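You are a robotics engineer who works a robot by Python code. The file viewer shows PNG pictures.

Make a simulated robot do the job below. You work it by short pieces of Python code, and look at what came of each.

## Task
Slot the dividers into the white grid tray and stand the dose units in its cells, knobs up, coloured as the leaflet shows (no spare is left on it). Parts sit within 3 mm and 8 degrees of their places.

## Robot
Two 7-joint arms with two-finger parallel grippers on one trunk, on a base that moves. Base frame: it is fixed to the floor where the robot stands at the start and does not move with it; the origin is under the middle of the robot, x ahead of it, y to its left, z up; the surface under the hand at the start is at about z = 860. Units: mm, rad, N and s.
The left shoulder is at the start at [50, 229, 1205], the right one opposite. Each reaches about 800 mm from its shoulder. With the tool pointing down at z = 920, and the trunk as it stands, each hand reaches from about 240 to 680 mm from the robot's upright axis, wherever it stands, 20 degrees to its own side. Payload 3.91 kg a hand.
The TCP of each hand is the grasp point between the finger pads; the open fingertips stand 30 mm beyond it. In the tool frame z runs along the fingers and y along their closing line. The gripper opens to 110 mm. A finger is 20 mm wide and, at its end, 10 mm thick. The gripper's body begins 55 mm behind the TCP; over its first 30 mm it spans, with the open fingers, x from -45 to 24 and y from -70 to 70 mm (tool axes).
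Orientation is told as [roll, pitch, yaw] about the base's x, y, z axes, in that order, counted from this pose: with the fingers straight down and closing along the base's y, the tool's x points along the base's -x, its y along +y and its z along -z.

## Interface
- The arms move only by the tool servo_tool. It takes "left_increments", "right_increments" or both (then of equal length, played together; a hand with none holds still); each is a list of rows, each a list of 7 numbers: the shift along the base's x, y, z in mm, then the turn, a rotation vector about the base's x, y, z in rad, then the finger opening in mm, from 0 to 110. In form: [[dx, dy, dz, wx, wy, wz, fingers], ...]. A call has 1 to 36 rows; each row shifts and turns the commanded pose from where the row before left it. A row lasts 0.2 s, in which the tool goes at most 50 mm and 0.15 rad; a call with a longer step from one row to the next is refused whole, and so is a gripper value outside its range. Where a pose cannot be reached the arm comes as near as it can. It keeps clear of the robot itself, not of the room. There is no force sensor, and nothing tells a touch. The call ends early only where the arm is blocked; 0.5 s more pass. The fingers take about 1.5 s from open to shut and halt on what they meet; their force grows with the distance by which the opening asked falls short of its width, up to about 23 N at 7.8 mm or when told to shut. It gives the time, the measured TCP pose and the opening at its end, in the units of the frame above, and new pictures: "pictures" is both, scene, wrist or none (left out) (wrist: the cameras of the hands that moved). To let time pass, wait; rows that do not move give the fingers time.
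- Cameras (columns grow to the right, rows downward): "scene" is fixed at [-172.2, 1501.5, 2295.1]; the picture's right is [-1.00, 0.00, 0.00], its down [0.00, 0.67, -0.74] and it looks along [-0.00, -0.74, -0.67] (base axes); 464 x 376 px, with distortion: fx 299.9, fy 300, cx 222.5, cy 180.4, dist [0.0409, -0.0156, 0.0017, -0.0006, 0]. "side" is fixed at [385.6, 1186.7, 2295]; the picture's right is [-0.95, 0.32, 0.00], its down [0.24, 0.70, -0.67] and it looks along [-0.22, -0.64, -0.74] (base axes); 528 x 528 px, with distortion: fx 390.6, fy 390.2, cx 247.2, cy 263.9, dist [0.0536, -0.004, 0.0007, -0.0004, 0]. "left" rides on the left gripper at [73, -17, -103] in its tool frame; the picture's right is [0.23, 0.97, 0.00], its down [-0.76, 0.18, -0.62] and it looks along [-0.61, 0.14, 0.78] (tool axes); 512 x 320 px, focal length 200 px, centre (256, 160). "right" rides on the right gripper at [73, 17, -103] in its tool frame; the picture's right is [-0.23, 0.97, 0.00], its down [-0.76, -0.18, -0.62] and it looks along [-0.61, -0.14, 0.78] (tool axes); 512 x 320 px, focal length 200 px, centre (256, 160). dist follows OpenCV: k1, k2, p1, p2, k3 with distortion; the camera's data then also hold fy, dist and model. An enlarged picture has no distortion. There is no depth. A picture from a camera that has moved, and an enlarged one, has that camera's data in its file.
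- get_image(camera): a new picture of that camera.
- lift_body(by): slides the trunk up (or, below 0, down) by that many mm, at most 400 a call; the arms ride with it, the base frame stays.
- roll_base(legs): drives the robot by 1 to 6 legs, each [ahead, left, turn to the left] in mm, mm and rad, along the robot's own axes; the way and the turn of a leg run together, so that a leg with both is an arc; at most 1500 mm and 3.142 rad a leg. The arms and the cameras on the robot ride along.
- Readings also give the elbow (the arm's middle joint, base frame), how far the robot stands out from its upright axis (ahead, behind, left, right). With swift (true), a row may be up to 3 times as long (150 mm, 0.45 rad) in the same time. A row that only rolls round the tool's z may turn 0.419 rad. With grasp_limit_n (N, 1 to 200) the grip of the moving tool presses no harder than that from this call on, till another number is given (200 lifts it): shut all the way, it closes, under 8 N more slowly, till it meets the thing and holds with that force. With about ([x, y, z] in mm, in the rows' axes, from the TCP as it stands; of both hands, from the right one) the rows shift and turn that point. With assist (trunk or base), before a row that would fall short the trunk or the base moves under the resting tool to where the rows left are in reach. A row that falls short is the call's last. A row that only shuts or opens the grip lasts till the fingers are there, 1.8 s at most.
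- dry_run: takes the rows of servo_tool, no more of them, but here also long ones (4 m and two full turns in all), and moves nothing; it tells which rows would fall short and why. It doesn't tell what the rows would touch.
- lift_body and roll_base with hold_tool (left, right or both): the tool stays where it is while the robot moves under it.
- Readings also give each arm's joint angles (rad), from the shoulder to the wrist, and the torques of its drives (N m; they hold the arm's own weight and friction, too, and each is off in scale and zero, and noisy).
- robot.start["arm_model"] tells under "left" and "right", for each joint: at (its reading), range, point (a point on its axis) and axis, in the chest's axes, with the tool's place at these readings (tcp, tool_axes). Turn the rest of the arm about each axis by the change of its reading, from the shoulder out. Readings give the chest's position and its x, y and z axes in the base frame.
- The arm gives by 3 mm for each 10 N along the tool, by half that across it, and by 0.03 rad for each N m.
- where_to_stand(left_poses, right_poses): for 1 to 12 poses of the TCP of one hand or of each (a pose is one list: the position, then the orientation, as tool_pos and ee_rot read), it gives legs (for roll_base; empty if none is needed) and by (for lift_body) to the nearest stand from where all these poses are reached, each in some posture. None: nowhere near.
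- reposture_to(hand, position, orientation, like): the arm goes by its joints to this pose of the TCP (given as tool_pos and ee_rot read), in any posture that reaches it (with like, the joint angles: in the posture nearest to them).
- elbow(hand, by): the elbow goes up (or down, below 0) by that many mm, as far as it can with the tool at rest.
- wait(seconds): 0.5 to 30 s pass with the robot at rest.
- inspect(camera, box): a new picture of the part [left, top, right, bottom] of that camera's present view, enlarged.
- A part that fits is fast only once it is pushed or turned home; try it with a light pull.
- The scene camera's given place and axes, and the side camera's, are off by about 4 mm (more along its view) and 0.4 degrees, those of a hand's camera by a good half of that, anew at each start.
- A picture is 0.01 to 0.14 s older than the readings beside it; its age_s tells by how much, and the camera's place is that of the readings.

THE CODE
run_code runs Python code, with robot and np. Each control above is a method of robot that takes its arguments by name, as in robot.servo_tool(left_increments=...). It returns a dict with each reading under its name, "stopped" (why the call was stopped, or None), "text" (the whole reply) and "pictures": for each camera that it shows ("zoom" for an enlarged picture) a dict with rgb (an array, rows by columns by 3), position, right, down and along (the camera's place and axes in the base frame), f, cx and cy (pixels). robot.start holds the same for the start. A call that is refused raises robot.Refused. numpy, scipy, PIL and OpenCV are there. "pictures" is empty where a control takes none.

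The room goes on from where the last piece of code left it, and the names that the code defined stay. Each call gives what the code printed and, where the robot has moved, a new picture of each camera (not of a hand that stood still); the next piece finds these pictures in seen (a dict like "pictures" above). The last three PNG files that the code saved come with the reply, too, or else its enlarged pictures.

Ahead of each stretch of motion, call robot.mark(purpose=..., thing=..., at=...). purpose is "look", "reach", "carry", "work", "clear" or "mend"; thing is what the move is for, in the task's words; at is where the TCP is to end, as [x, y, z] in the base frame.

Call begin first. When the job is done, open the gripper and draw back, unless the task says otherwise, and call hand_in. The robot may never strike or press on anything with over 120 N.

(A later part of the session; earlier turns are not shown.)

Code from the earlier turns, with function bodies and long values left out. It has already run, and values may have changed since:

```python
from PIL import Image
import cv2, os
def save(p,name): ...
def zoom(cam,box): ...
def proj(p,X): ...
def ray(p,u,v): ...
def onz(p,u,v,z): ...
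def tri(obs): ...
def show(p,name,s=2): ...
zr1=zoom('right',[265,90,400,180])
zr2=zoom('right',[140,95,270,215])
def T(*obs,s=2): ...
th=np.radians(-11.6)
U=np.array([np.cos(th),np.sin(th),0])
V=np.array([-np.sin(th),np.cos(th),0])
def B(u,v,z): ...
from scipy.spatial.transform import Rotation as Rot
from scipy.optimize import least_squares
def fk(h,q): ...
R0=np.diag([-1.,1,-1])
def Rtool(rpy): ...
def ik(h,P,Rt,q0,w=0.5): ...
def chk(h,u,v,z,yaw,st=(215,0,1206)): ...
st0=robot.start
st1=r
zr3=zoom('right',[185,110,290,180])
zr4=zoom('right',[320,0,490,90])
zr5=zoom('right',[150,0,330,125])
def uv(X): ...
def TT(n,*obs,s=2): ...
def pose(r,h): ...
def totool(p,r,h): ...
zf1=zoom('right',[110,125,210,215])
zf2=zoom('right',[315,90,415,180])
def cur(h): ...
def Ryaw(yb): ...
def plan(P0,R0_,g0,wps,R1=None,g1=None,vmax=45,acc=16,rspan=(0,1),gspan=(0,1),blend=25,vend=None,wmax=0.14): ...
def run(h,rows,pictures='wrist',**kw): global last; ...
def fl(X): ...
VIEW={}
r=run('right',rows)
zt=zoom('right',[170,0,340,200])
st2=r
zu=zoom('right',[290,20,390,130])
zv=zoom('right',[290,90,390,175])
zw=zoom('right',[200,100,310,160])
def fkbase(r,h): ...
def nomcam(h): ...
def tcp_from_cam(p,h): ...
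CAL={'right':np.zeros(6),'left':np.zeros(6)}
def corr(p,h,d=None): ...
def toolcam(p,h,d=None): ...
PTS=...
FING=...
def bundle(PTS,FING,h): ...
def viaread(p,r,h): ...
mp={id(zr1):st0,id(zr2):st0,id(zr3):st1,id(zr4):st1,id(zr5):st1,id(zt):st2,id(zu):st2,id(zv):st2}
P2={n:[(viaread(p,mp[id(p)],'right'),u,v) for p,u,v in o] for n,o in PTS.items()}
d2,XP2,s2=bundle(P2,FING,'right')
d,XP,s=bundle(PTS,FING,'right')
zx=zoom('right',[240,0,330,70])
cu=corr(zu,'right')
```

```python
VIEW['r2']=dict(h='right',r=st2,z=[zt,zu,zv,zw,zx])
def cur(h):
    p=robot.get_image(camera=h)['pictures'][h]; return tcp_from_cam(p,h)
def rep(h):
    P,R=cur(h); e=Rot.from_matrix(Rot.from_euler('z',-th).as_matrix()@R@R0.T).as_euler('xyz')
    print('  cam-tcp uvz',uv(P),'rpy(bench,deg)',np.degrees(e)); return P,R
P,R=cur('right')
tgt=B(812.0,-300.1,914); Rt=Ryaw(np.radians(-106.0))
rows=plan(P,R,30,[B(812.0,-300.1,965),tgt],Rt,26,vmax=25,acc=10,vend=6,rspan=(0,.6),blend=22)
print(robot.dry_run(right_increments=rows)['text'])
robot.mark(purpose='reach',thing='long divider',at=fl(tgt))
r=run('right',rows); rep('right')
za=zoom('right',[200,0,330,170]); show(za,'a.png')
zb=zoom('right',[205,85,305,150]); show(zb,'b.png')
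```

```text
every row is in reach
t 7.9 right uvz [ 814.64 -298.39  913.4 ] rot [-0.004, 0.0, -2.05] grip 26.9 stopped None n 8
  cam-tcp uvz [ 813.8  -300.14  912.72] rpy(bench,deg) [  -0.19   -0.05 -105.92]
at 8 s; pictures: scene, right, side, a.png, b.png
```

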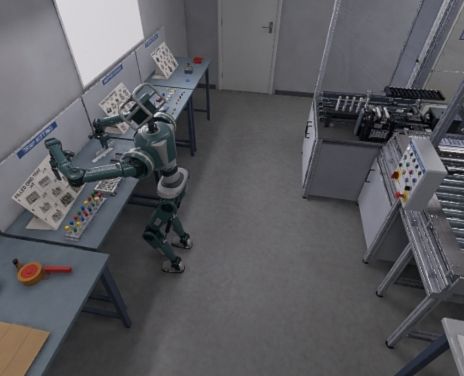

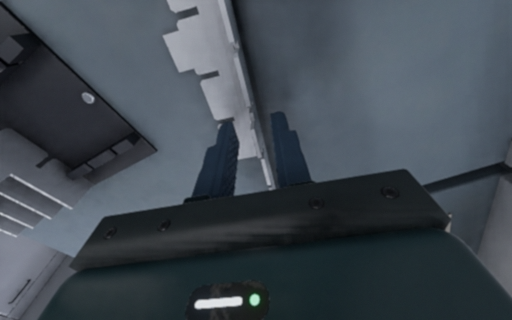

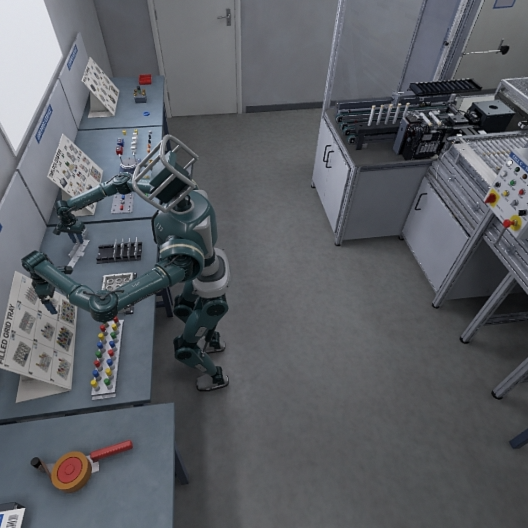

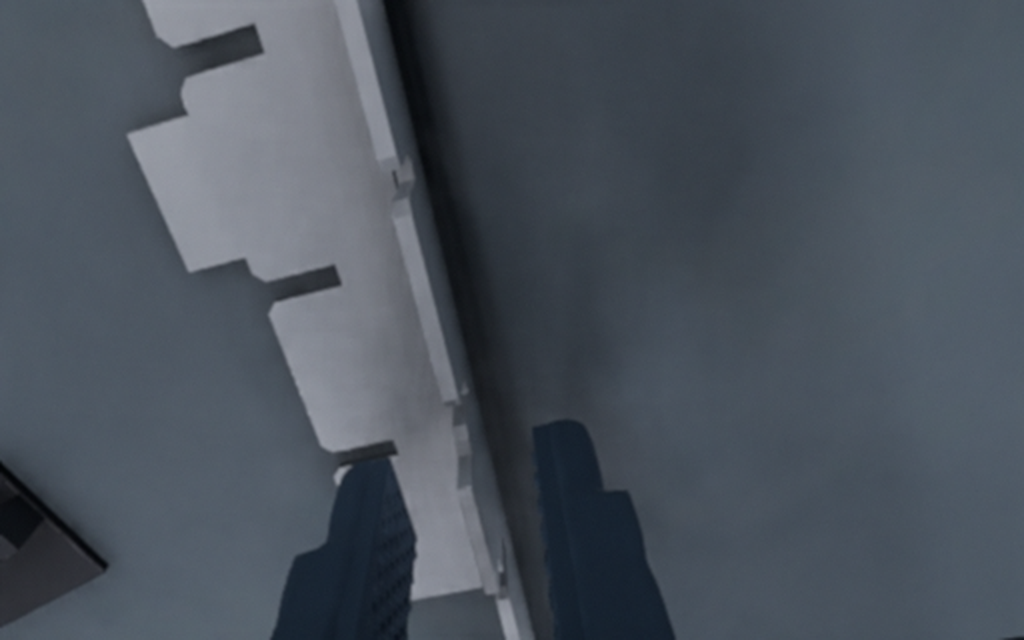

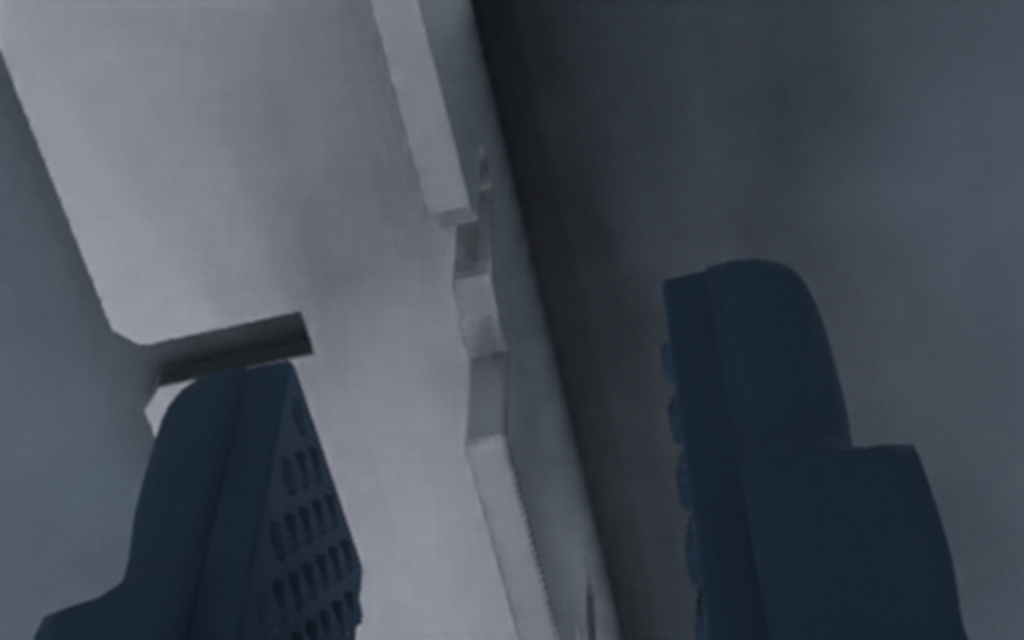

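```python
st3=r
zc=zoom('right',[40,70,140,130]); 
VIEW['r3']=dict(h='right',r=st3,z=[za,zb,zc]); r3a,r3b,r3c=za,zb,zc
show(zc,'a.png')
PTS['l2 tL'].append((zb,488,441)); PTS['l2 tR'].append((za,491,594))
PTS['f tabL']=[(zx,391,14),(za,128,133)]; PTS['f tabR']=[(zx,421,305),(za,190,272),(zu,134,78)]
PTS['f n2a']=[(zx,702,306),(za,335,265),(zu,313,79)]; PTS['f n2b']=[(zx,703,351),(za,341,286),(zu,313,106)]
PTS['f n1a']=[(zb,302,312),(zu,318,323)]; PTS['f n1b']=[(zb,314,353),(zu,318,345)]
PTS['rack FR'].append((za,106,569))
FING+=[(zb,292,362,1,-1,26.9),(zb,665,281,1,1,26.9)]
d,XP,s=bundle(PTS,FING,'right'); CAL['right']=d
for n in XP: print(n,uv(XP[n]))
P,R=cur('right')
for n in('l2 tL','l2 tR','l2 R'): print(n,R.T@(XP[n]-P))
print(uv(P))
```

```text
cal [-1.19  1.51  0.23] [ 4.86 12.57 -7.85] fing [ 9.39  0.77 30.28] sd [0.28 0.11 0.97 0.59 0.79 0.63 0.08 0.09 0.93] rms 2.3692852551784296 max 10.68871689908562
bolt far [ 704.27 -222.51  862.06]
bolt near [ 501.63 -223.08  867.77]
l2 tL [ 816.99 -291.93  898.57]
l2 tR [ 810.   -313.96  898.5 ]
l2 R [ 785.38 -398.65  886.48]
s4 R [ 620.78 -285.15  896.28]
s3 R [ 586.74 -285.22  896.6 ]
s2 R [ 552.6  -285.38  897.02]
s1 R [ 519.21 -285.11  898.21]
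s1 L [ 518.41 -160.55  898.51]
rack FR [ 711.11 -287.81  857.73]
bolt FR [659.82 -59.32 868.9 ]
corner FR [653.45 -51.67 887.06]
ring FR [624.32 -24.5  872.66]
ring F4 [623.74  88.47 872.34]
f tabL [ 782.15 -221.1   848.12]
f tabR [ 775.34 -245.64  847.39]
f n2a [ 803.   -259.36  845.65]
f n2b [ 801.78 -263.37  845.98]
f n1a [ 791.94 -298.57  843.81]
f n1b [ 790.72 -302.64  844.01]
l2 tL [ 8.79  0.86 14.14]
l2 tR [-14.31   0.18  14.23]
l2 R [-102.51   -0.23   26.32]
[ 813.8  -300.14  912.72]
at 8 s; pictures: a.png
```

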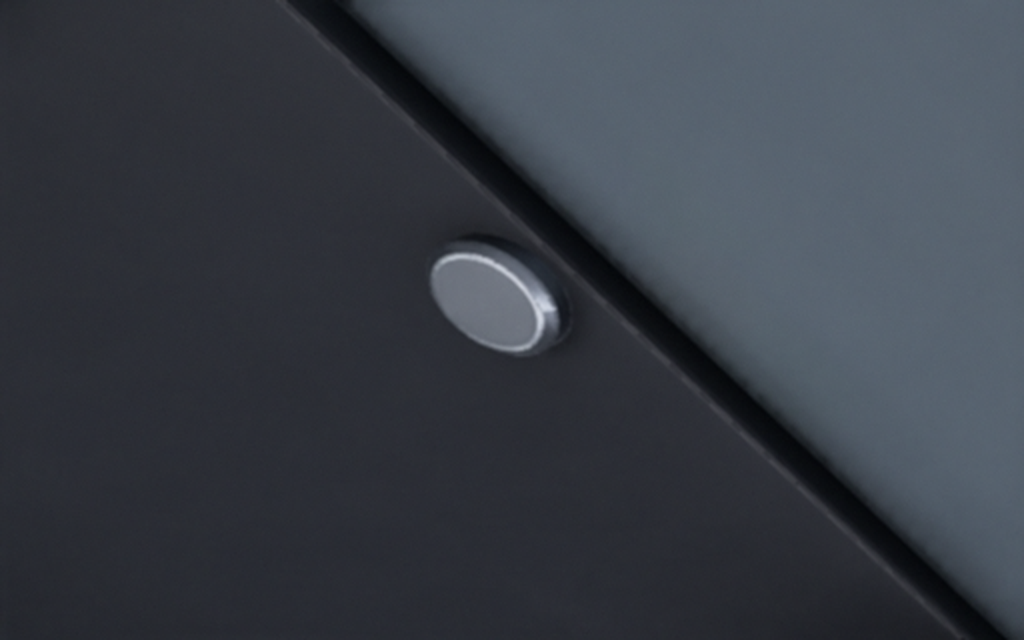

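```python
PTS['bolt far'].append((zc,485,301))
for z in (za,zb,zc): print(z['position'],z['right'].tolist(),z['along'].tolist(),z['f'],z['cx'],z['cy'])
print(st3['pictures']['right']['position'])
ids3={id(za),id(zb),id(zc)}
Pold={n:[o for o in v if id(o[0]) not in ids3] for n,v in PTS.items() if not n.startswith('f ')}
d0,X0,s0=bundle(Pold,FING,'right')
for n in X0:
    for p,u,v in PTS[n]:
        if id(p) in ids3: print(n,proj(corr(p,'right',d0),X0[n])[0]*2-[u,v],p['f'])
mp.update({id(za):st3,id(zb):st3,id(zc):st3,id(zx):st2})
P2={n:[(viaread(p,mp[id(p)],'right'),u,v) for p,u,v in o] for n,o in PTS.items()}
d2,XP2,s2=bundle(P2,FING,'right')
for n in XP2: print(n,uv(XP2[n]))
print(st3['text'])
print(fkbase(st3,'right')[0], tcp_from_cam(za,'right')[0])
```

```text
[ 786.  -400.8 1015.6] [0.7591, -0.651, -0.0031] [-0.4091, -0.4733, -0.7802] 375.8 239.1 301.2
[ 786.  -400.8 1015.6] [0.7591, -0.651, -0.0031] [-0.4091, -0.4733, -0.7802] 983.0 260.9 369.2
[ 786.  -400.8 1015.6] [0.7591, -0.651, -0.0031] [-0.4091, -0.4733, -0.7802] 1022.3 1105.9 467.2
[ 786.  -400.8 1015.6]
cal [1.05 1.26 0.32] [-2.13 -3.13  0.53] fing [ 9.46  0.89 29.94] sd [0.35 0.12 0.98 0.8  1.54 0.92 0.08 0.1  0.93] rms 0.4400903902584325 max 1.4249483806179817
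bolt far [-41.43  15.82] 1022.3
l2 tL [-54.66  32.5 ] 983.0
l2 tR [-13.62  12.  ] 375.8
rack FR [-15.67   7.42] 375.8
cal [-0.47  0.79  0.11] [  0.36   8.52 -10.1 ] fing [ 9.42  0.81 30.23] sd [0.28 0.11 0.97 0.59 0.78 0.61 0.08 0.09 0.93] rms 2.199788995256224 max 9.51937673496128
bolt far [ 706.65 -221.77  863.65]
bolt near [ 504.84 -222.78  863.71]
l2 tL [ 818.46 -288.99  901.66]
l2 tR [ 811.67 -311.1   901.35]
l2 R [ 787.7  -396.06  888.66]
s4 R [ 623.64 -283.5   897.54]
s3 R [ 589.72 -283.68  897.68]
s2 R [ 555.71 -283.95  897.95]
s1 R [ 521.9  -283.95  898.06]
s1 L [ 521.4  -159.8   895.12]
rack FR [ 713.5  -285.89  859.74]
bolt FR [663.94 -57.15 865.9 ]
corner FR [657.33 -49.57 884.32]
ring FR [627.91 -22.24 869.86]
ring F4 [626.9   91.53 870.12]
f tabL [ 784.19 -219.46  851.65]
f tabR [ 777.51 -243.67  850.94]
f n2a [ 804.81 -257.11  849.69]
f n2b [ 803.61 -261.07  850.  ]
f n1a [ 793.99 -295.81  847.72]
f n1b [ 792.79 -299.83  847.89]
time_s: 7.9
left_tool_pos: [778.2, 77.8, 1107.3]
left_ee_rot: [0.0, 0.0, -0.201]
left_grip_width: 110.3
left_joint angles: [1.712, 0.707, -1.497, 1.419, -1.489, 1.749, -2.417]
left_joint torques: [11.16, -0.33, 3.58, -0.3, 0.21, 0.18, -0.03]
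left_elbow: [581.9, 297.7, 1241.9]
right_tool_pos: [738.0, -456.1, 913.4]
right_ee_rot: [-0.004, 0.0, -2.05]
right_grip_width: 26.9
right_joint angles: [1.398, 0.579, -1.599, 0.937, -1.613, 1.391, -0.93]
right_joint torques: [10.67, 1.21, 4.69, 0.89, -0.01, -0.04, 0.11]
right_elbow: [445.0, -484.6, 1157.8]
right joints allow a turn about the tool's z of: [3.84, -1.92]
trunk travel left (down, up): [-425.0, 78.0]
robot x, y, heading: [209.6, -45.3, -0.202]
stands out: [659.0, 295.0, 480.0, 440.0]
chest position: [211.5, -47.2, 1207.6]
chest axes: [[0.9795, -0.2014, 0.0], [0.2014, 0.9795, 0.0], [0.0, 0.0, 1.0]]
[ 737.57 -456.99  914.57] [ 736.83 -457.65  912.72]
at 8 s; pictures: none, as the robot has not moved
```

```python
r=robot.wait(seconds=0.5); last=r
print(r['time_s'],r['right_tool_pos'],r['right_ee_rot'],r['right_grip_width'],r['right_joint angles'])
zb2=zoom('right',[205,85,305,150]); zc2=zoom('right',[40,70,140,130])
print(zb2['position'],zb2['age_s'],zb['age_s'])
show(zb2,'a.png');show(zc2,'b.png')
```

```text
8.4 [738.0, -456.2, 913.8] [-0.003, 0.0, -2.05] 26.9 [1.398, 0.579, -1.599, 0.939, -1.614, 1.389, -0.929]
[ 786.  -400.8 1015.9] 0.098 0.087
at 8 s; pictures: scene, side, a.png, b.png
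```

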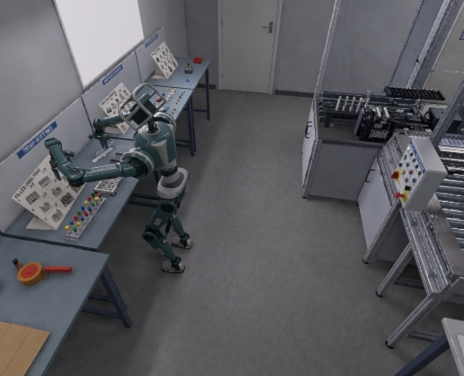

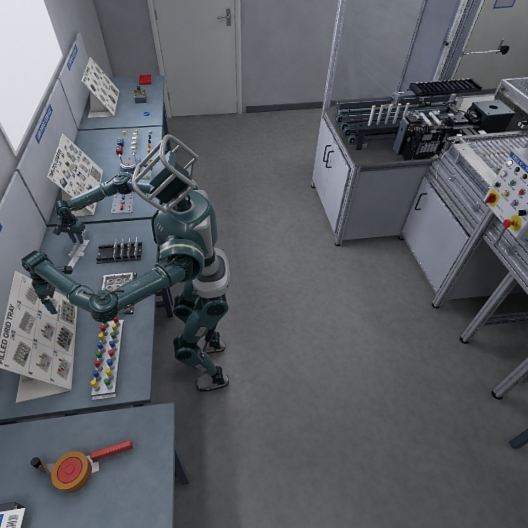

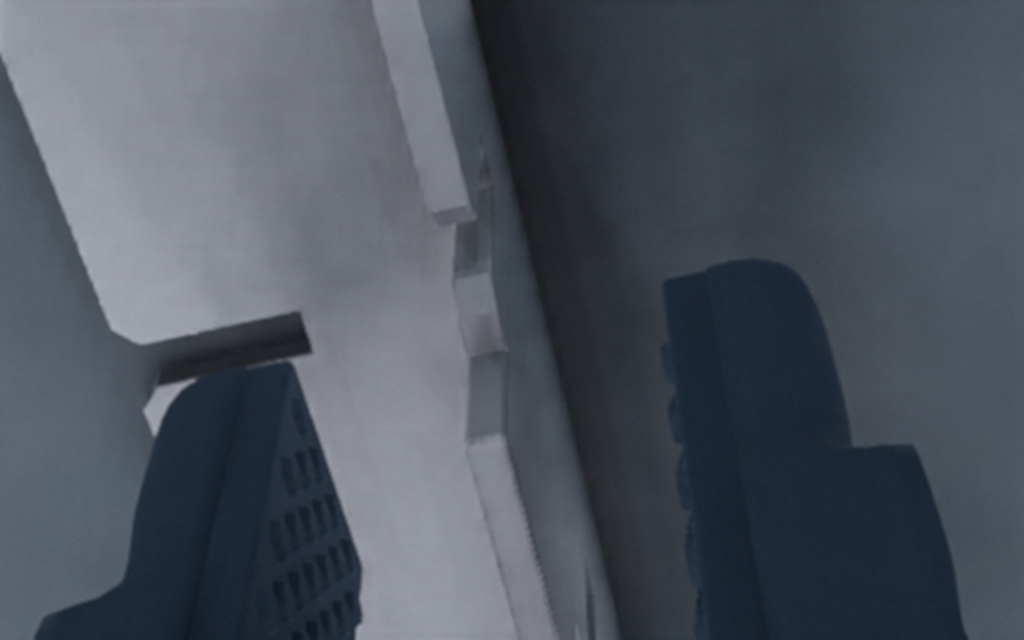

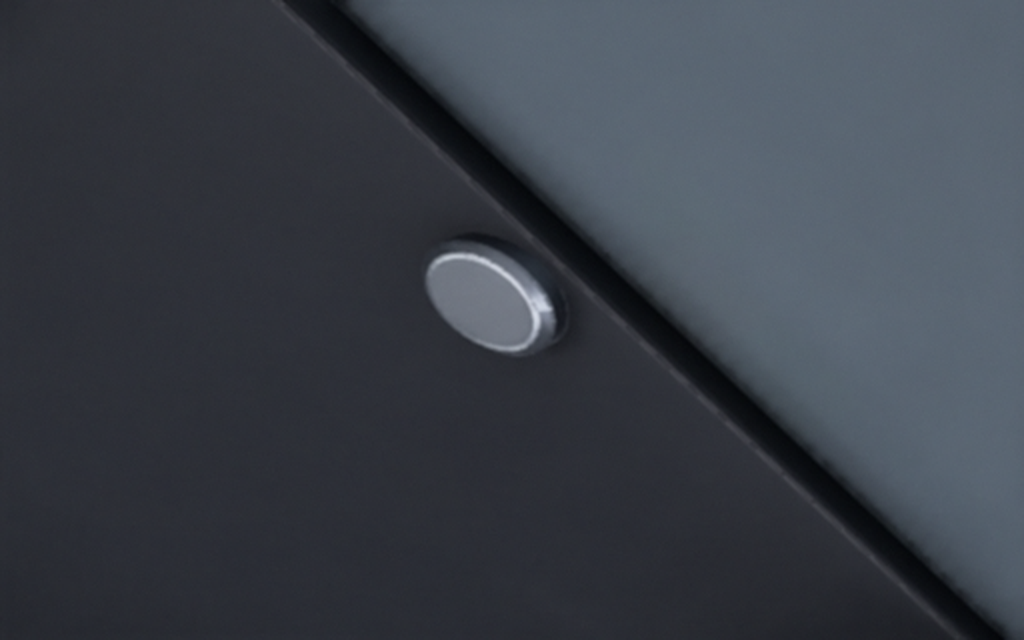

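```python
CAL['right']=d0
for n in PTS:
    if n.startswith('f ') or n in('bolt far','rack FR'):
        z=863.2 if n.startswith('f ') else (867 if n=='bolt far' else 864.8)
        print(n,[uv(onz(corr(p,'right'),u/2,v/2,z))[:2] for p,u,v in PTS[n]])
vid={}
for k,V_ in VIEW.items():
    for z in V_['z']: vid[id(z)]=k
def shift(p,P,e):
    Rr=Rot.from_rotvec(e[3:]).as_matrix(); q=dict(p); q['position']=p['position']+e[:3]
    for k in('right','down','along'): q[k]=Rr@p[k]
    return q
def bundle2(PTS,FING,h,views,sp=1.5,sr=0.002,extra=None):
    names=list(PTS); X0=[T(*PTS[n])[0] for n in names]; nv=len(views); o=9+6*nv
    def f(x):
        d=x[:6]; res=[d[:3]/2.5,d[3:]/0.0045,[(x[6]-10)/1,(x[7]-1)/1,(x[8]-30)/1]]
        E={k:x[9+6*i:15+6*i] for i,k in enumerate(views)}
        for k in views: res+=[E[k][:3]/sp,E[k][3:]/sr]
        cache={}
        for i,n in enumerate(names):
            for p,u,v in PTS[n]:
                if id(p) not in cache: cache[id(p)]=shift(corr(p,h,d),None,E[vid[id(p)]])
                res.append((proj(cache[id(p)],x[o+3*i:o+3+3*i])[0]*2-[u,v])/1.2)
        for p,u,v,sx,sy,w in FING:
            res.append((proj(toolcam(p,h,d),[sx*x[6],sy*(w/2+x[7]),x[8]])[0]*2-[u,v])/2)
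        if extra: res.append(extra({n:x[o+3*i:o+3+3*i] for i,n in enumerate(names)}))
        return np.concatenate(res)
    s=least_squares(f,np.r_[np.zeros(6),10,1,30,np.zeros(6*nv),np.concatenate(X0)],x_scale='jac')
    print('cal',s.x[:3],s.x[3:6]*1000,'fing',s.x[6:9],'cost',s.cost,'max',np.abs(s.fun).max())
    for i,k in enumerate(views): print(k,uv(s.x[9+6*i:12+6*i]),uv(s.x[12+6*i:15+6*i])*1000)
    return s.x[:6],{n:s.x[o+3*i:o+3+3*i] for i,n in enumerate(names)},s
d,XP,s=bundle2(PTS,FING,'right',['r0','r1','r2','r3'])
for n in XP: print(n,uv(XP[n]))
```

```text
bolt far [array([ 707.11, -222.58]), array([ 706.91, -221.89]), array([ 706.95, -222.07]), array([ 707.  , -222.21]), array([ 710.85, -222.85])]
rack FR [array([ 711.96, -285.61]), array([ 712.48, -284.82]), array([ 712.3 , -285.49]), array([ 712.37, -286.11]), array([ 717.47, -285.74])]
f tabL [array([ 782.26, -223.  ]), array([ 790.15, -220.53])]
f tabR [array([ 775.73, -245.62]), array([ 783.66, -242.99]), array([ 775.71, -245.64])]
f n2a [array([ 801.3, -258.4]), array([ 808.74, -255.47]), array([ 801.29, -258.49])]
f n2b [array([ 800.19, -262.25]), array([ 807.49, -259.17]), array([ 800.16, -262.07])]
f n1a [array([ 798.72, -291.52]), array([ 790.73, -294.91])]
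f n1b [array([ 797.51, -295.25]), array([ 789.57, -298.61])]
cal [0.79 1.39 0.3 ] [-1.44 -1.59  1.01] fing [ 9.45  0.88 29.95] cost 139.68753991366106 max 5.806415292794611
r0 [-0.2   0.02  0.1 ] [0.59 0.23 1.17]
r1 [ 0.49  0.32 -0.27] [-1.09 -1.12  1.33]
r2 [0.68 0.15 1.95] [ 7.63 -3.57  5.67]
r3 [-0.97 -0.49 -1.78] [-7.01  4.02 -7.89]
bolt far [ 708.2  -222.96  864.47]
bolt near [ 505.98 -221.43  864.37]
l2 tL [ 817.57 -289.07  905.38]
l2 tR [ 810.69 -311.2   904.99]
l2 R [ 787.03 -397.45  890.61]
s4 R [ 623.83 -283.39  899.01]
s3 R [ 589.93 -283.28  898.95]
s2 R [ 555.95 -283.21  899.03]
s1 R [ 522.05 -283.14  898.91]
s1 L [ 522.84 -158.7   896.78]
rack FR [ 713.83 -286.25  862.17]
bolt FR [665.82 -57.92 870.6 ]
corner FR [659.1  -50.4  889.02]
ring FR [630.55 -22.64 873.81]
ring F4 [631.18  91.28 873.6 ]
f tabL [ 784.53 -221.2   851.89]
f tabR [ 777.68 -245.15  852.57]
f n2a [ 804.6  -258.34  853.66]
f n2b [ 803.37 -262.21  854.11]
f n1a [ 793.56 -296.13  853.32]
f n1b [ 792.34 -299.96  853.58]
at 8 s; pictures: none, as the robot has not moved
```

```python
PF={n:o for n,o in PTS.items() if not n.startswith('f ')}
d,XP,s=bundle(PF,FING,'right')
for n in XP: print(n,uv(XP[n]))
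PG={n:([x for x in o if id(x[0]) not in ids3] if n.startswith('l2') else o) for n,o in PF.items()}
d,XP,s=bundle(PG,FING,'right')
for n in XP: print(n,uv(XP[n]))
for n in('l2 tL','l2 tR'):
    p,u,v=PTS[n][-1]; X=onz(corr(p,'right',d),u/2,v/2,XP[n][2]); P,R=tcp_from_cam(p,'right'); print(n,uv(X),R.T@(X-P))
d,XP,s=bundle2(PF,FING,'right',['r0','r1','r2','r3'],sp=0.7,sr=0.001)
for n in XP: print(n,uv(XP[n]))
```

```text
cal [ 1.    1.36 -0.75] [-2.21  1.46  0.52] fing [ 9.53  1.09 30.15] sd [0.3  0.11 0.97 0.67 0.91 0.69 0.08 0.09 0.93] rms 0.9778360247969944 max 3.4555396482973797
bolt far [ 706.8  -221.95  863.44]
bolt near [ 503.51 -220.91  867.64]
l2 tL [ 817.51 -291.11  900.62]
l2 tR [ 810.33 -313.59  901.28]
l2 R [ 784.9  -397.83  890.8 ]
s4 R [ 621.92 -283.63  898.09]
s3 R [ 587.88 -283.42  898.1 ]
s2 R [ 553.75 -283.27  898.26]
s1 R [ 520.07 -283.12  898.99]
s1 L [ 520.47 -158.56  899.68]
rack FR [ 712.51 -286.74  860.2 ]
bolt FR [662.78 -58.33 873.16]
corner FR [656.16 -50.91 891.42]
ring FR [627.61 -23.3  876.63]
ring F4 [628.12  89.81 876.93]
cal [ 0.66  1.38 -0.2 ] [-1.26  1.33 -0.15] fing [ 9.47  0.96 30.04] sd [0.33 0.11 0.98 0.77 1.32 0.8  0.08 0.1  0.93] rms 0.8223262299986633 max 3.6594483072997264
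bolt far [ 706.94 -222.37  863.41]
bolt near [ 503.97 -221.18  867.37]
l2 tL [ 816.09 -289.63  903.28]
l2 tR [ 809.43 -312.62  903.15]
l2 R [ 784.74 -397.37  891.17]
s4 R [ 622.22 -283.79  898.27]
s3 R [ 588.24 -283.61  898.25]
s2 R [ 554.16 -283.49  898.4 ]
s1 R [ 520.52 -283.3   899.04]
s1 L [ 520.88 -158.82  899.3 ]
rack FR [ 712.71 -286.89  860.29]
bolt FR [663.08 -58.56 872.67]
corner FR [656.49 -51.1  890.91]
ring FR [627.93 -23.52 876.07]
ring F4 [628.41  89.62 876.17]
l2 tL [ 818.36 -290.    903.28] [11.01  1.63  9.42]
l2 tR [ 811.29 -312.32  903.15] [-12.39   0.96   9.58]
cal [0.86 1.23 0.19] [-2.76 -1.65  1.08] fing [ 9.45  0.9  29.97] cost 13.77267108607365 max 1.4638916162584792
r0 [-0.53  0.1   0.02] [0.38 0.33 0.21]
r1 [ 0.29 -0.22 -0.3 ] [-0.34 -0.16 -0.73]
r2 [ 1.   -0.09 -0.33] [-0.01 -0.25  0.5 ]
r3 [-0.77  0.21  0.61] [-0.06  0.31 -0.11]
bolt far [ 707.56 -222.36  864.96]
bolt near [ 505.26 -221.22  864.47]
l2 tL [ 817.23 -290.22  902.94]
l2 tR [ 810.28 -312.76  903.25]
l2 R [ 785.71 -397.9   890.98]
s4 R [ 623.35 -284.04  897.7 ]
s3 R [ 589.35 -283.81  897.59]
s2 R [ 555.27 -283.63  897.67]
s1 R [ 521.43 -283.37  897.85]
s1 L [ 522.29 -158.6   896.71]
rack FR [ 713.17 -286.59  861.61]
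bolt FR [665.68 -57.91 870.19]
corner FR [659.01 -50.38 888.59]
ring FR [630.44 -22.51 873.47]
ring F4 [631.33  91.65 873.3 ]
at 8 s; pictures: none, as the robot has not moved
```

```python
CAL['right']=d
P,R=cur('right')
dy=R@np.array([-0.5,1.0,0])
robot.mark(purpose='reach',thing='long divider',at=fl(P+dy))
r=run('right',[[*map(float,dy),0,0,0,18],[0,0,0,0,0,0,0]]); rep('right')
za=zoom('right',[200,0,330,170]); show(za,'a.png')
zb=zoom('right',[205,85,305,150]); show(zb,'b.png')
```

```text
t 9.1 right uvz [ 816.16 -300.32  914.1 ] rot [-0.003, 0.0, -2.05] grip 2.7 stopped None n 2
  cam-tcp uvz [ 813.73 -300.4   913.89] rpy(bench,deg) [  -0.18    0.05 -105.94]
at 9 s; pictures: scene, right, side, a.png, b.png
```

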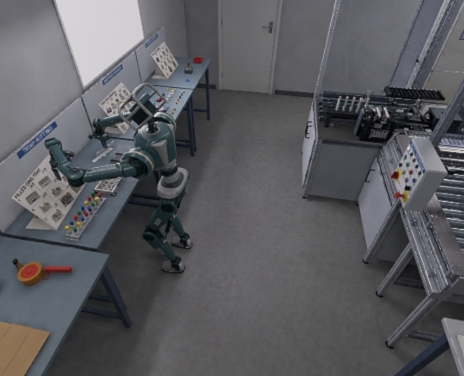

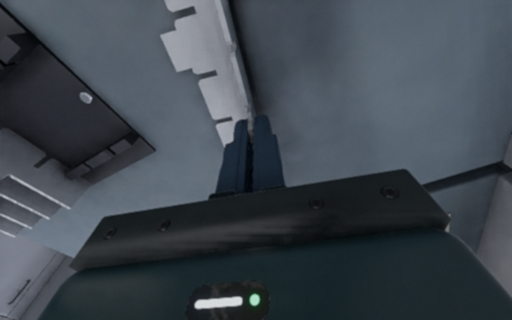

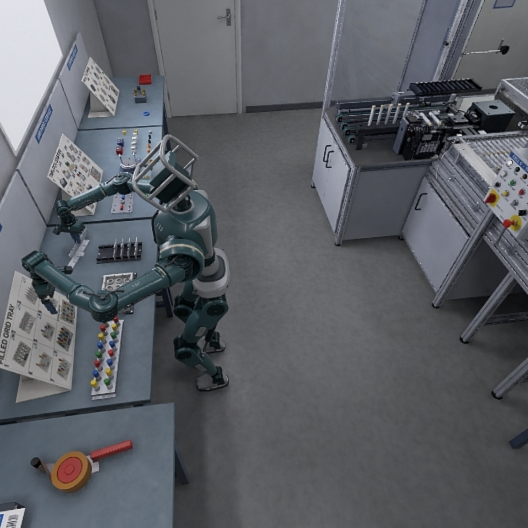

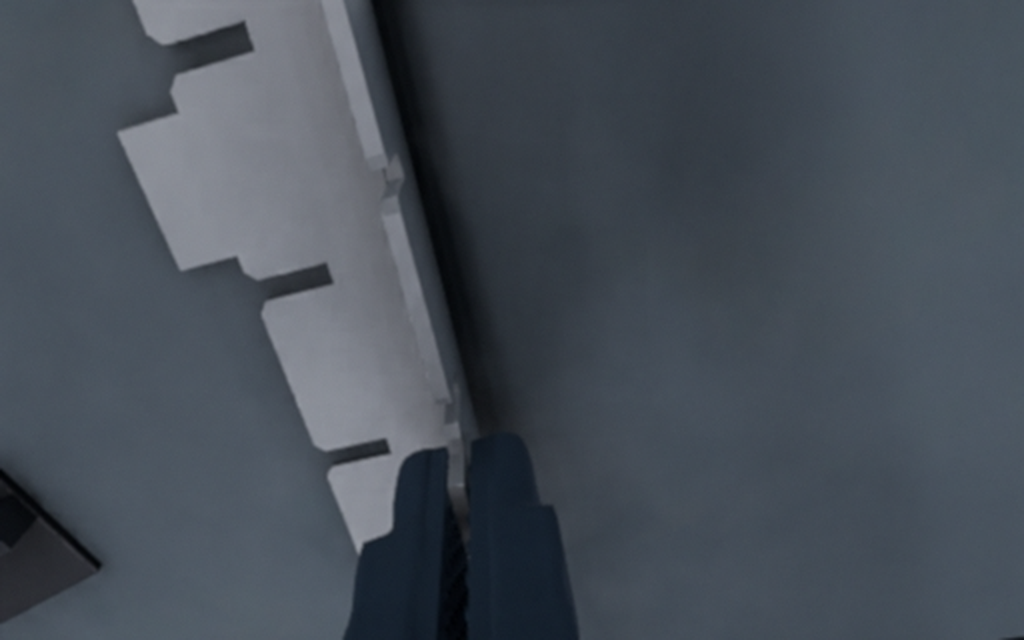

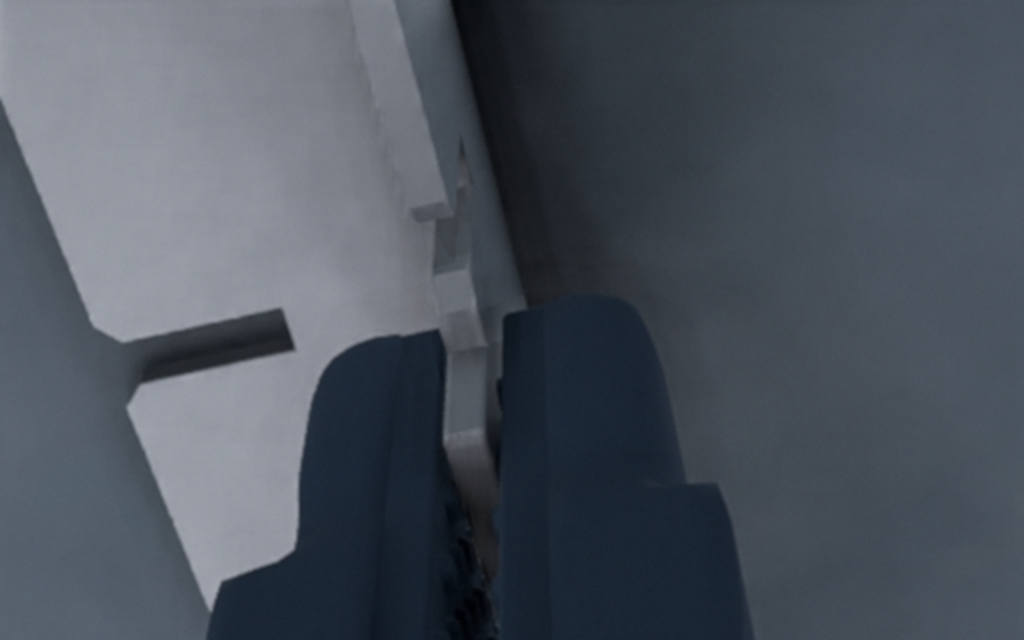

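```python
VIEW['r4']=dict(h='right',r=r,z=[za,zb])
def cur(h):
    p=robot.get_image(camera=h)['pictures'][h]; P,R=tcp_from_cam(p,h); P2,R2=pose(last,h)
    return (P+P2)/2,R
P,R=cur('right'); u0=uv(P)
tgt=B(611,53,960); Rt=Ryaw(np.radians(-90.2))
rows=plan(P,R,0,[B(u0[0],u0[1],990),B(611,53,995),tgt],Rt,0,vmax=40,acc=10,vend=7,rspan=(.2,.8),blend=[35,30])
print(robot.dry_run(right_increments=rows)['text'])
robot.mark(purpose='carry',thing='long divider',at=fl(tgt))
r=run('right',rows); rep('right')
za=zoom('right',[90,0,420,200]); show(za,'a.png')
zb=zoom('right',[205,0,305,130]); show(zb,'b.png')
```

```text
every row is in reach
t 12.9 right uvz [610.27  53.2  960.4 ] rot [-0.001, -0.005, -1.776] grip 2.5 stopped None n 17
  cam-tcp uvz [610.17  53.63 960.58] rpy(bench,deg) [ -0.02  -0.13 -90.08]
at 13 s; pictures: scene, right, side, a.png, b.png
```

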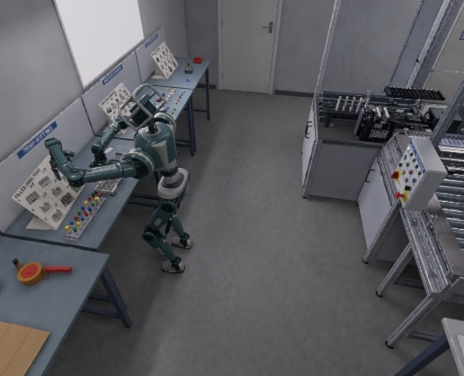

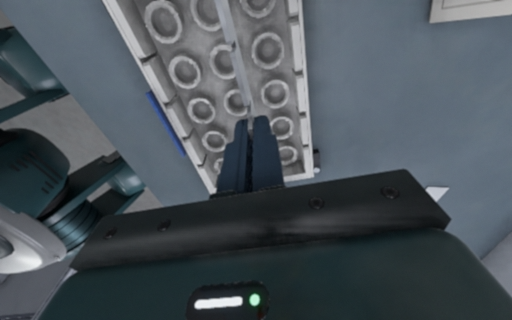

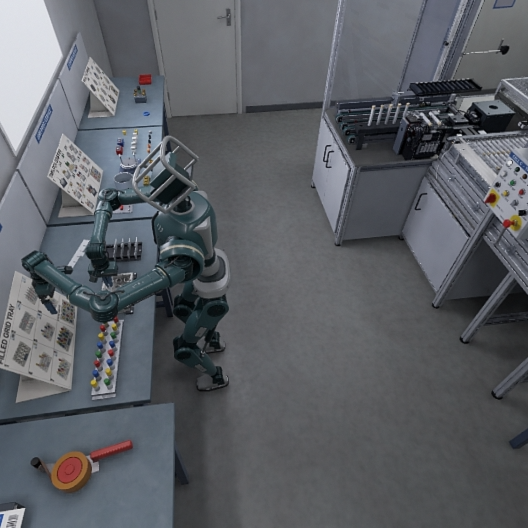

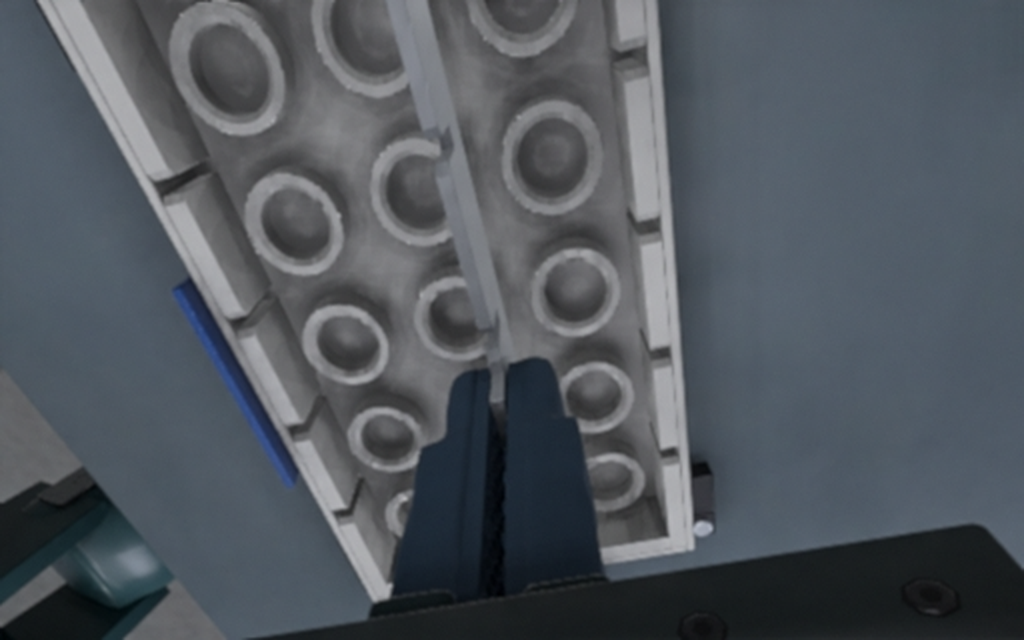

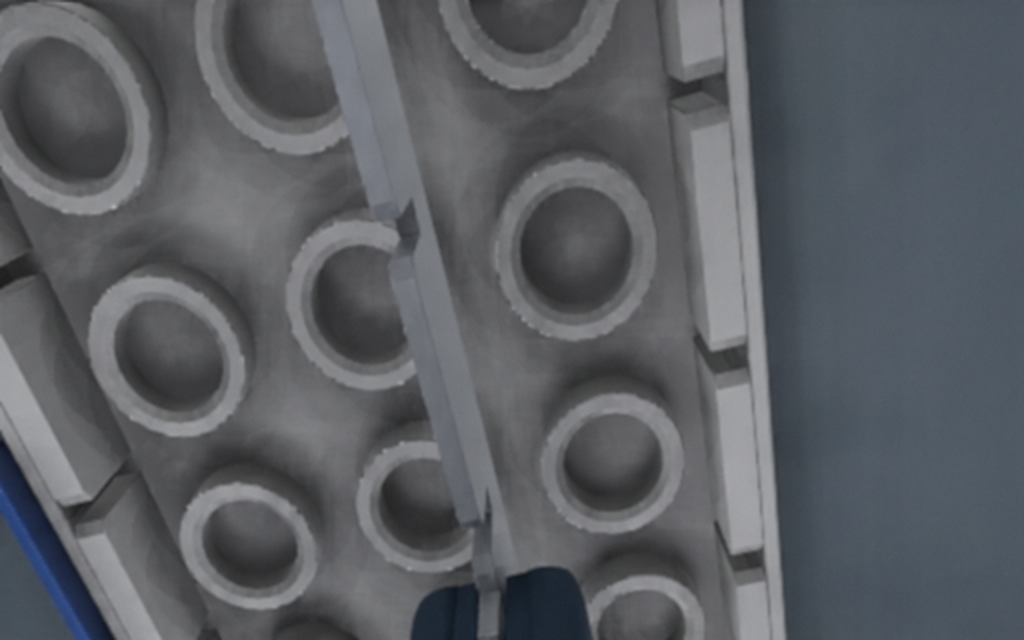

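```python
from scipy.ndimage import map_coordinates, gaussian_filter
st5=r
def tiles(h,boxes): return [zoom(h,b) for b in boxes]
t5=[za,zb]+tiles('right',[[100,0,220,75],[120,60,240,135],[170,120,290,195],[230,0,330,63],[230,55,330,118],[235,115,335,185],[205,85,305,150],[190,0,290,63],[200,40,300,103]])
VIEW['r5']=dict(h='right',r=r,z=t5)
def rectify(cams,z,ur,vr,res=0.2):
    us=np.arange(ur[1],ur[0],-res); vs=np.arange(vr[1],vr[0],-res)
    VV,UU=np.meshgrid(vs,us); X=UU[...,None]*U+VV[...,None]*V+np.array([0,0,z])
    out=np.zeros(UU.shape+(3,),np.uint8)
    for p in sorted(cams,key=lambda p:p['f']):
        q=proj(p,X.reshape(-1,3)).reshape(UU.shape+(2,)).astype(np.float32)-0.5
        H,W=p['rgb'].shape[:2]; m=(q[...,0]>0)&(q[...,0]<W-1)&(q[...,1]>0)&(q[...,1]<H-1)&(((X-p['position'])@p['along'])>0)
        im=cv2.remap(p['rgb'],q[...,0],q[...,1],cv2.INTER_CUBIC); out[m]=im[m]
    return out
im=rectify([corr(p,'right') for p in t5],890,(520,665),(-60,165),0.2); Image.fromarray(im).save('a.png')
im=rectify([corr(p,'right') for p in VIEW['r1']['z']],890,(520,665),(-60,165),0.2); Image.fromarray(im).save('b.png')
im=rectify([corr(p,'left') for p in VIEW['l0']['z']],890,(520,665),(-60,165),0.2); Image.fromarray(im).save('c.png')
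```

```text
at 13 s; pictures: a.png, b.png, c.png
```

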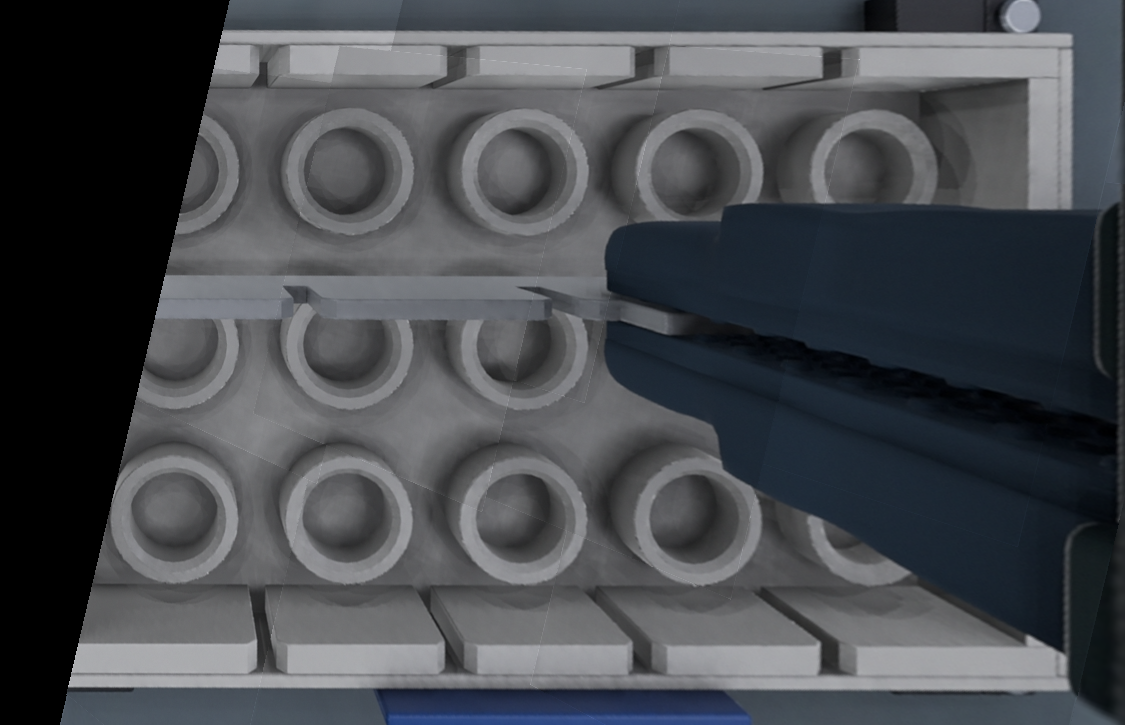

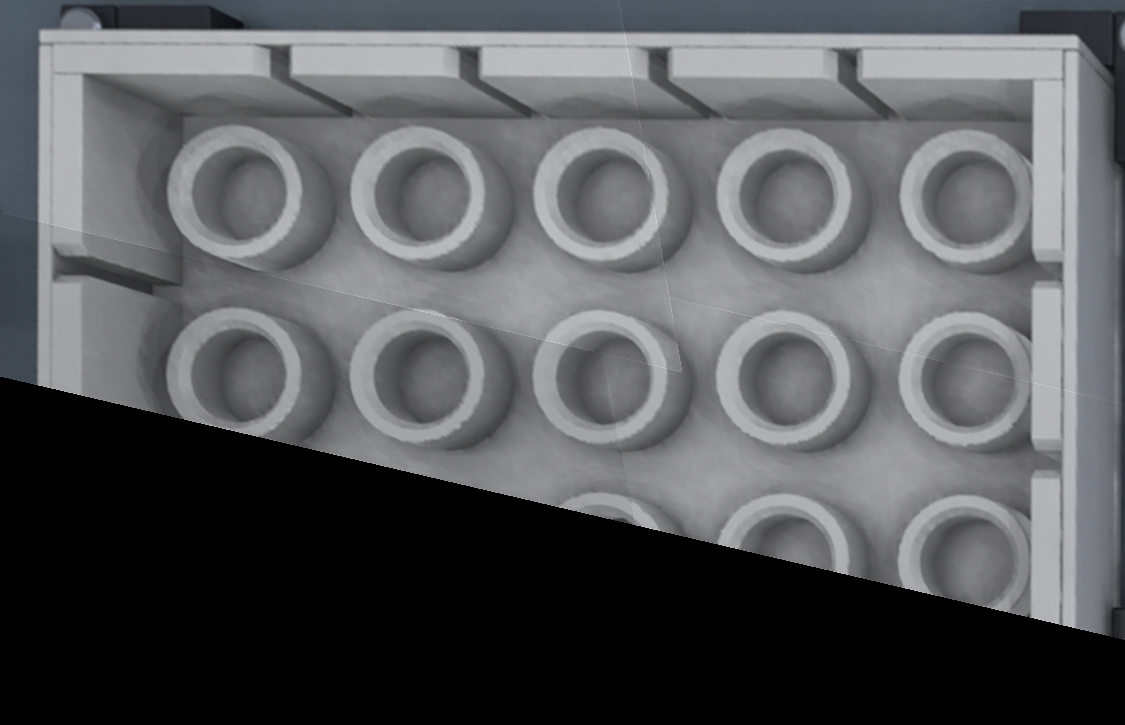

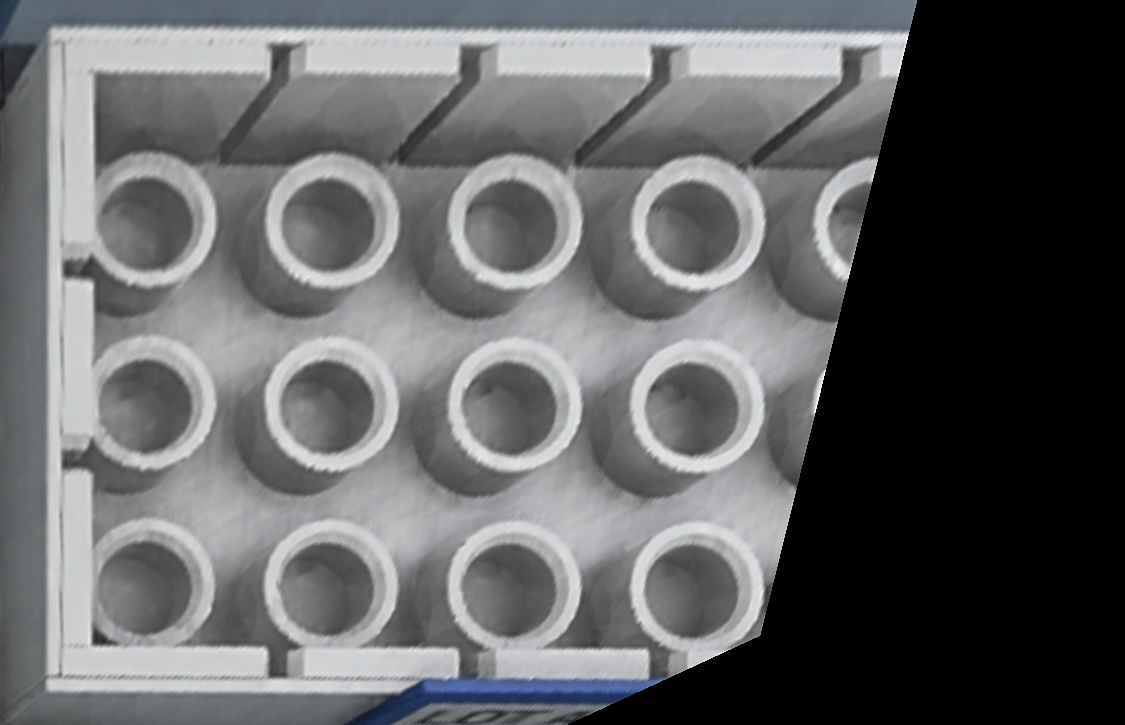

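```python
def gray(p):
    if '_g' not in p: p['_g']=gaussian_filter(p['rgb'].astype(float).mean(2),0.8)
    return p['_g']
def find_edges(cams,X,N,Wmm=1.2,minstep=6,mask=None,chan=None):
    """X points, N 3D direction from bright to dark. returns list (index, cam index, pixel, image normal, mm per px)"""
    out=[]; used=np.zeros(len(X),bool)
    for ci in np.argsort([-c['f'] for c in cams]):
        c=cams[ci]; g=gray(c) if chan is None else chan(c); H,W=g.shape
        q=proj(c,X); dep=(X-c['position'])@c['along']; mpp=dep/c['f']
        if N.shape[1]==6:
            tq=proj(c,X+0.1*N[:,3:])-q; tq/=np.linalg.norm(tq,axis=1)[:,None]+1e-12
            n=np.stack([-tq[:,1],tq[:,0]],1); n*=np.sign(np.sum(n*(proj(c,X+0.1*N[:,:3])-q),1))[:,None]
        w=np.maximum(Wmm/np.abs(mpp),2.5)
        ok=(~used)&(dep>10)&(q[:,0]>w+2)&(q[:,0]<W-w-2)&(q[:,1]>w+2)&(q[:,1]<H-w-2)
        if mask is not None: ok&=mask(c,X)
        for i in np.where(ok)[0]:
            t=np.arange(-w[i],w[i]+.01,0.25); tt=np.array([-n[i,1],n[i,0]])
            pr=sum(map_coordinates(g,[q[i,1]-.5+t*n[i,1]+k*tt[1],q[i,0]-.5+t*n[i,0]+k*tt[0]],order=1) for k in(-1.5,0,1.5))/3
            gr=-np.gradient(gaussian_filter(pr,2,mode='nearest'),0.25); j=int(np.argmax(gr)); used[i]=True
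            if j<2 or j>len(t)-3 or gr[j]*4<minstep: continue
            den=gr[j-1]-2*gr[j]+gr[j+1]; off=0.5*(gr[j-1]-gr[j+1])/den if den<0 else 0
            out.append((i,ci,q[i]+n[i]*(t[j]+off*.25),n[i],mpp[i]))
    return out
def seg(a,b,n,step=2.):
    a=np.array(a,float);b=np.array(b,float);L=np.linalg.norm(b-a);k=max(2,int(round(L/step)));return a,b,np.array(n,float),k
def expand(segs,ks=None):
    X=[];N=[]
    for j,(a,b,n,k) in enumerate(segs):
        if ks is not None:k=ks[j]
        t=(np.arange(k)+.5)/k; X.append(a+t[:,None]*(b-a)); N.append(np.tile(np.r_[n,(b-a)/np.linalg.norm(b-a)],(k,1)))
    return np.vstack(X),np.vstack(N)
TD=np.array([66,104,57,95,3.6,13.9,14.])  # a,b,ai,bi,slot half opening,ring R,ring depth
def tray_model(D,rings=True):
    a,b,ai,bi,w,Ro,hr=D; S=[]
    for s in(1,-1):
        S.append((np.array([s*a,-100,0.]),np.array([s*a,100,0.]),np.array([s,0,0.]),50))
        S.append((np.array([-62,s*b,0.]),np.array([62,s*b,0.]),np.array([0,s,0.]),30))
        for c in(-76,-38,0,38,76): S.append((np.array([s*ai,c-13,0.]),np.array([s*ai,c+13,0.]),np.array([-s,0,0.]),6))
        for c in(-38,0,38): S.append((np.array([c-13,s*bi,0.]),np.array([c+13,s*bi,0.]),np.array([0,-s,0.]),6))
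        for c in(-57,-19,19,57):
            for e in(1,-1): S.append((np.array([s*58,c+e*w,0.]),np.array([s*62,c+e*w,0.]),np.array([0,-e,0.]),4))
        for c in(-19,19):
            for e in(1,-1): S.append((np.array([c+e*w,s*96,0.]),np.array([c+e*w,s*100,0.]),np.array([-e,0,0.]),4))
    X,N=expand(S)
    if rings:
        an=np.arange(24)*np.pi/12; e=np.stack([np.cos(an),np.sin(an),0*an],1); t=np.stack([-np.sin(an),np.cos(an),0*an],1)
        for i in(-38,0,38):
            for j in(-76,-38,0,38,76):
                X=np.vstack([X,np.array([i,j,-hr])+Ro*e]); N=np.vstack([N,np.c_[e,t]])
    return X,N
RB=np.stack([U,V,[0,0,1]],1)
def tray_world(x,X):
    R=RB@Rot.from_rotvec(x[3:6]).as_matrix(); return X@R.T+RB@x[:3],R
def gripmask(h,width,extra=None):
    def m(c,X):
        P,R=tcp_from_cam(c,h); o=R.T@(c['position']-P); D=(X-P)@R-o; ok=np.ones(len(X),bool)
        boxes=[((-12,-width/2-12,-60),(12,-width/2+1,32)),((-12,width/2-1,-60),(12,width/2+12,32)),((-12,-width/2-19,-60),(12,-width/2+1,14)),((-12,width/2-1,-60),(12,width/2+19,14)),((-45,-75,-90),(26,75,-52))]+(extra or [])
        for lo,hi in boxes:
            t1=(np.array(lo)-o)/D; t2=(np.array(hi)-o)/D
            tn=np.minimum(t1,t2).max(1); tf=np.maximum(t1,t2).min(1); ok&=~((tn<tf)&(tn<1)&(tf>0))
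        return ok
    return m
def resid(cams,E,X):
    r=np.zeros(len(E))
    idx=np.array([e[0] for e in E]);ci=np.array([e[1] for e in E]);px=np.array([e[2] for e in E]);n=np.array([e[3] for e in E]);mp_=np.array([e[4] for e in E])
    for c in np.unique(ci):
        k=ci==c; r[k]=np.sum((proj(cams[c],X[idx[k]])-px[k])*n[k],1)*mp_[k]
    return r
def fit_tray(cams,x0,mask,free_dims=False,Ws=(2.5,1.2,0.7),tilt=0.01,sel=None,verbose=True):
    x=np.r_[x0[:6],TD]
    for Wm in Ws:
        X,N=tray_model(x[6:]); Xw,R=tray_world(x,X); Nw=np.c_[N[:,:3]@R.T,N[:,3:]@R.T]
        E=find_edges(cams,Xw,Nw,Wm,mask=mask)
        if sel is not None: E=[e for e in E if sel(X[e[0]])]
        def f(y):
            return np.r_[resid(cams,E,tray_world(y,tray_model(y[6:])[0])[0])/0.15,(y[6:]-TD)/(3 if free_dims else 0.003),y[3:5]/tilt]
        s=least_squares(f,x,loss='soft_l1' if Wm>1 else 'cauchy',x_scale=np.r_[1,1,1,.01,.01,.01,np.ones(7)]); x=s.x
    rr=s.fun[:len(E)]*0.15
    if verbose: print('tray',x[:3],np.degrees(x[3:6]),x[6:] if free_dims else '','n',len(E),'mad',np.median(np.abs(rr)).round(3))
    return x,E
LONGBOX=[((-102,-3,5),(102,3,58))]
c5=[corr(p,'right') for p in t5]
x5,E5=fit_tray(c5,np.array([592.5,53.5,890,0,0,-0.004]),gripmask('right',3,LONGBOX),True)
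c1=[corr(p,'right') for p in VIEW['r1']['z']]
x1,E1=fit_tray(c1,np.array([592.5,53.5,890,0,0,-0.004]),gripmask('right',110),True)
c0=[corr(p,'left') for p in VIEW['l0']['z']]
x0,E0=fit_tray(c0,np.array([593,52,890,0,0,-0.004]),gripmask('left',110),True)
def overlay(c,Xs,name,s=2,E=None):
    im=cv2.resize(c['rgb'],None,fx=s,fy=s,interpolation=cv2.INTER_CUBIC).copy()
    for X,col in Xs:
        for q in proj(c,X)*s-0.5:
            if abs(q[0])<5000 and abs(q[1])<5000: cv2.circle(im,(int(round(q[0]*16)),int(round(q[1]*16))),20,col,-1,cv2.LINE_AA,4)
    Image.fromarray(im).save(name)
overlay(c5[1],[(tray_world(x5,tray_model(x5[6:])[0])[0],(255,0,0))],'a.png')
show(t5[-1],'b.png'); show(t5[-3],'c.png')
```

```text
tray [592.94  54.24 889.68] [-0.02 -0.06 -0.21] [ 65.89 104.    57.1   95.     3.95  13.79  14.91] n 396 mad 0.043
tray [593.04  54.15 888.99] [ 0.28  0.07 -0.26] [ 65.99 103.88  57.17  95.     2.38  13.85  14.93] n 475 mad 0.063
tray [591.06  52.92 892.7 ] [ 0.07  0.13 -0.31] [ 65.93 103.89  56.99  94.91   3.02  13.84  14.87] n 498 mad 0.067
at 13 s; pictures: a.png, b.png, c.png
```

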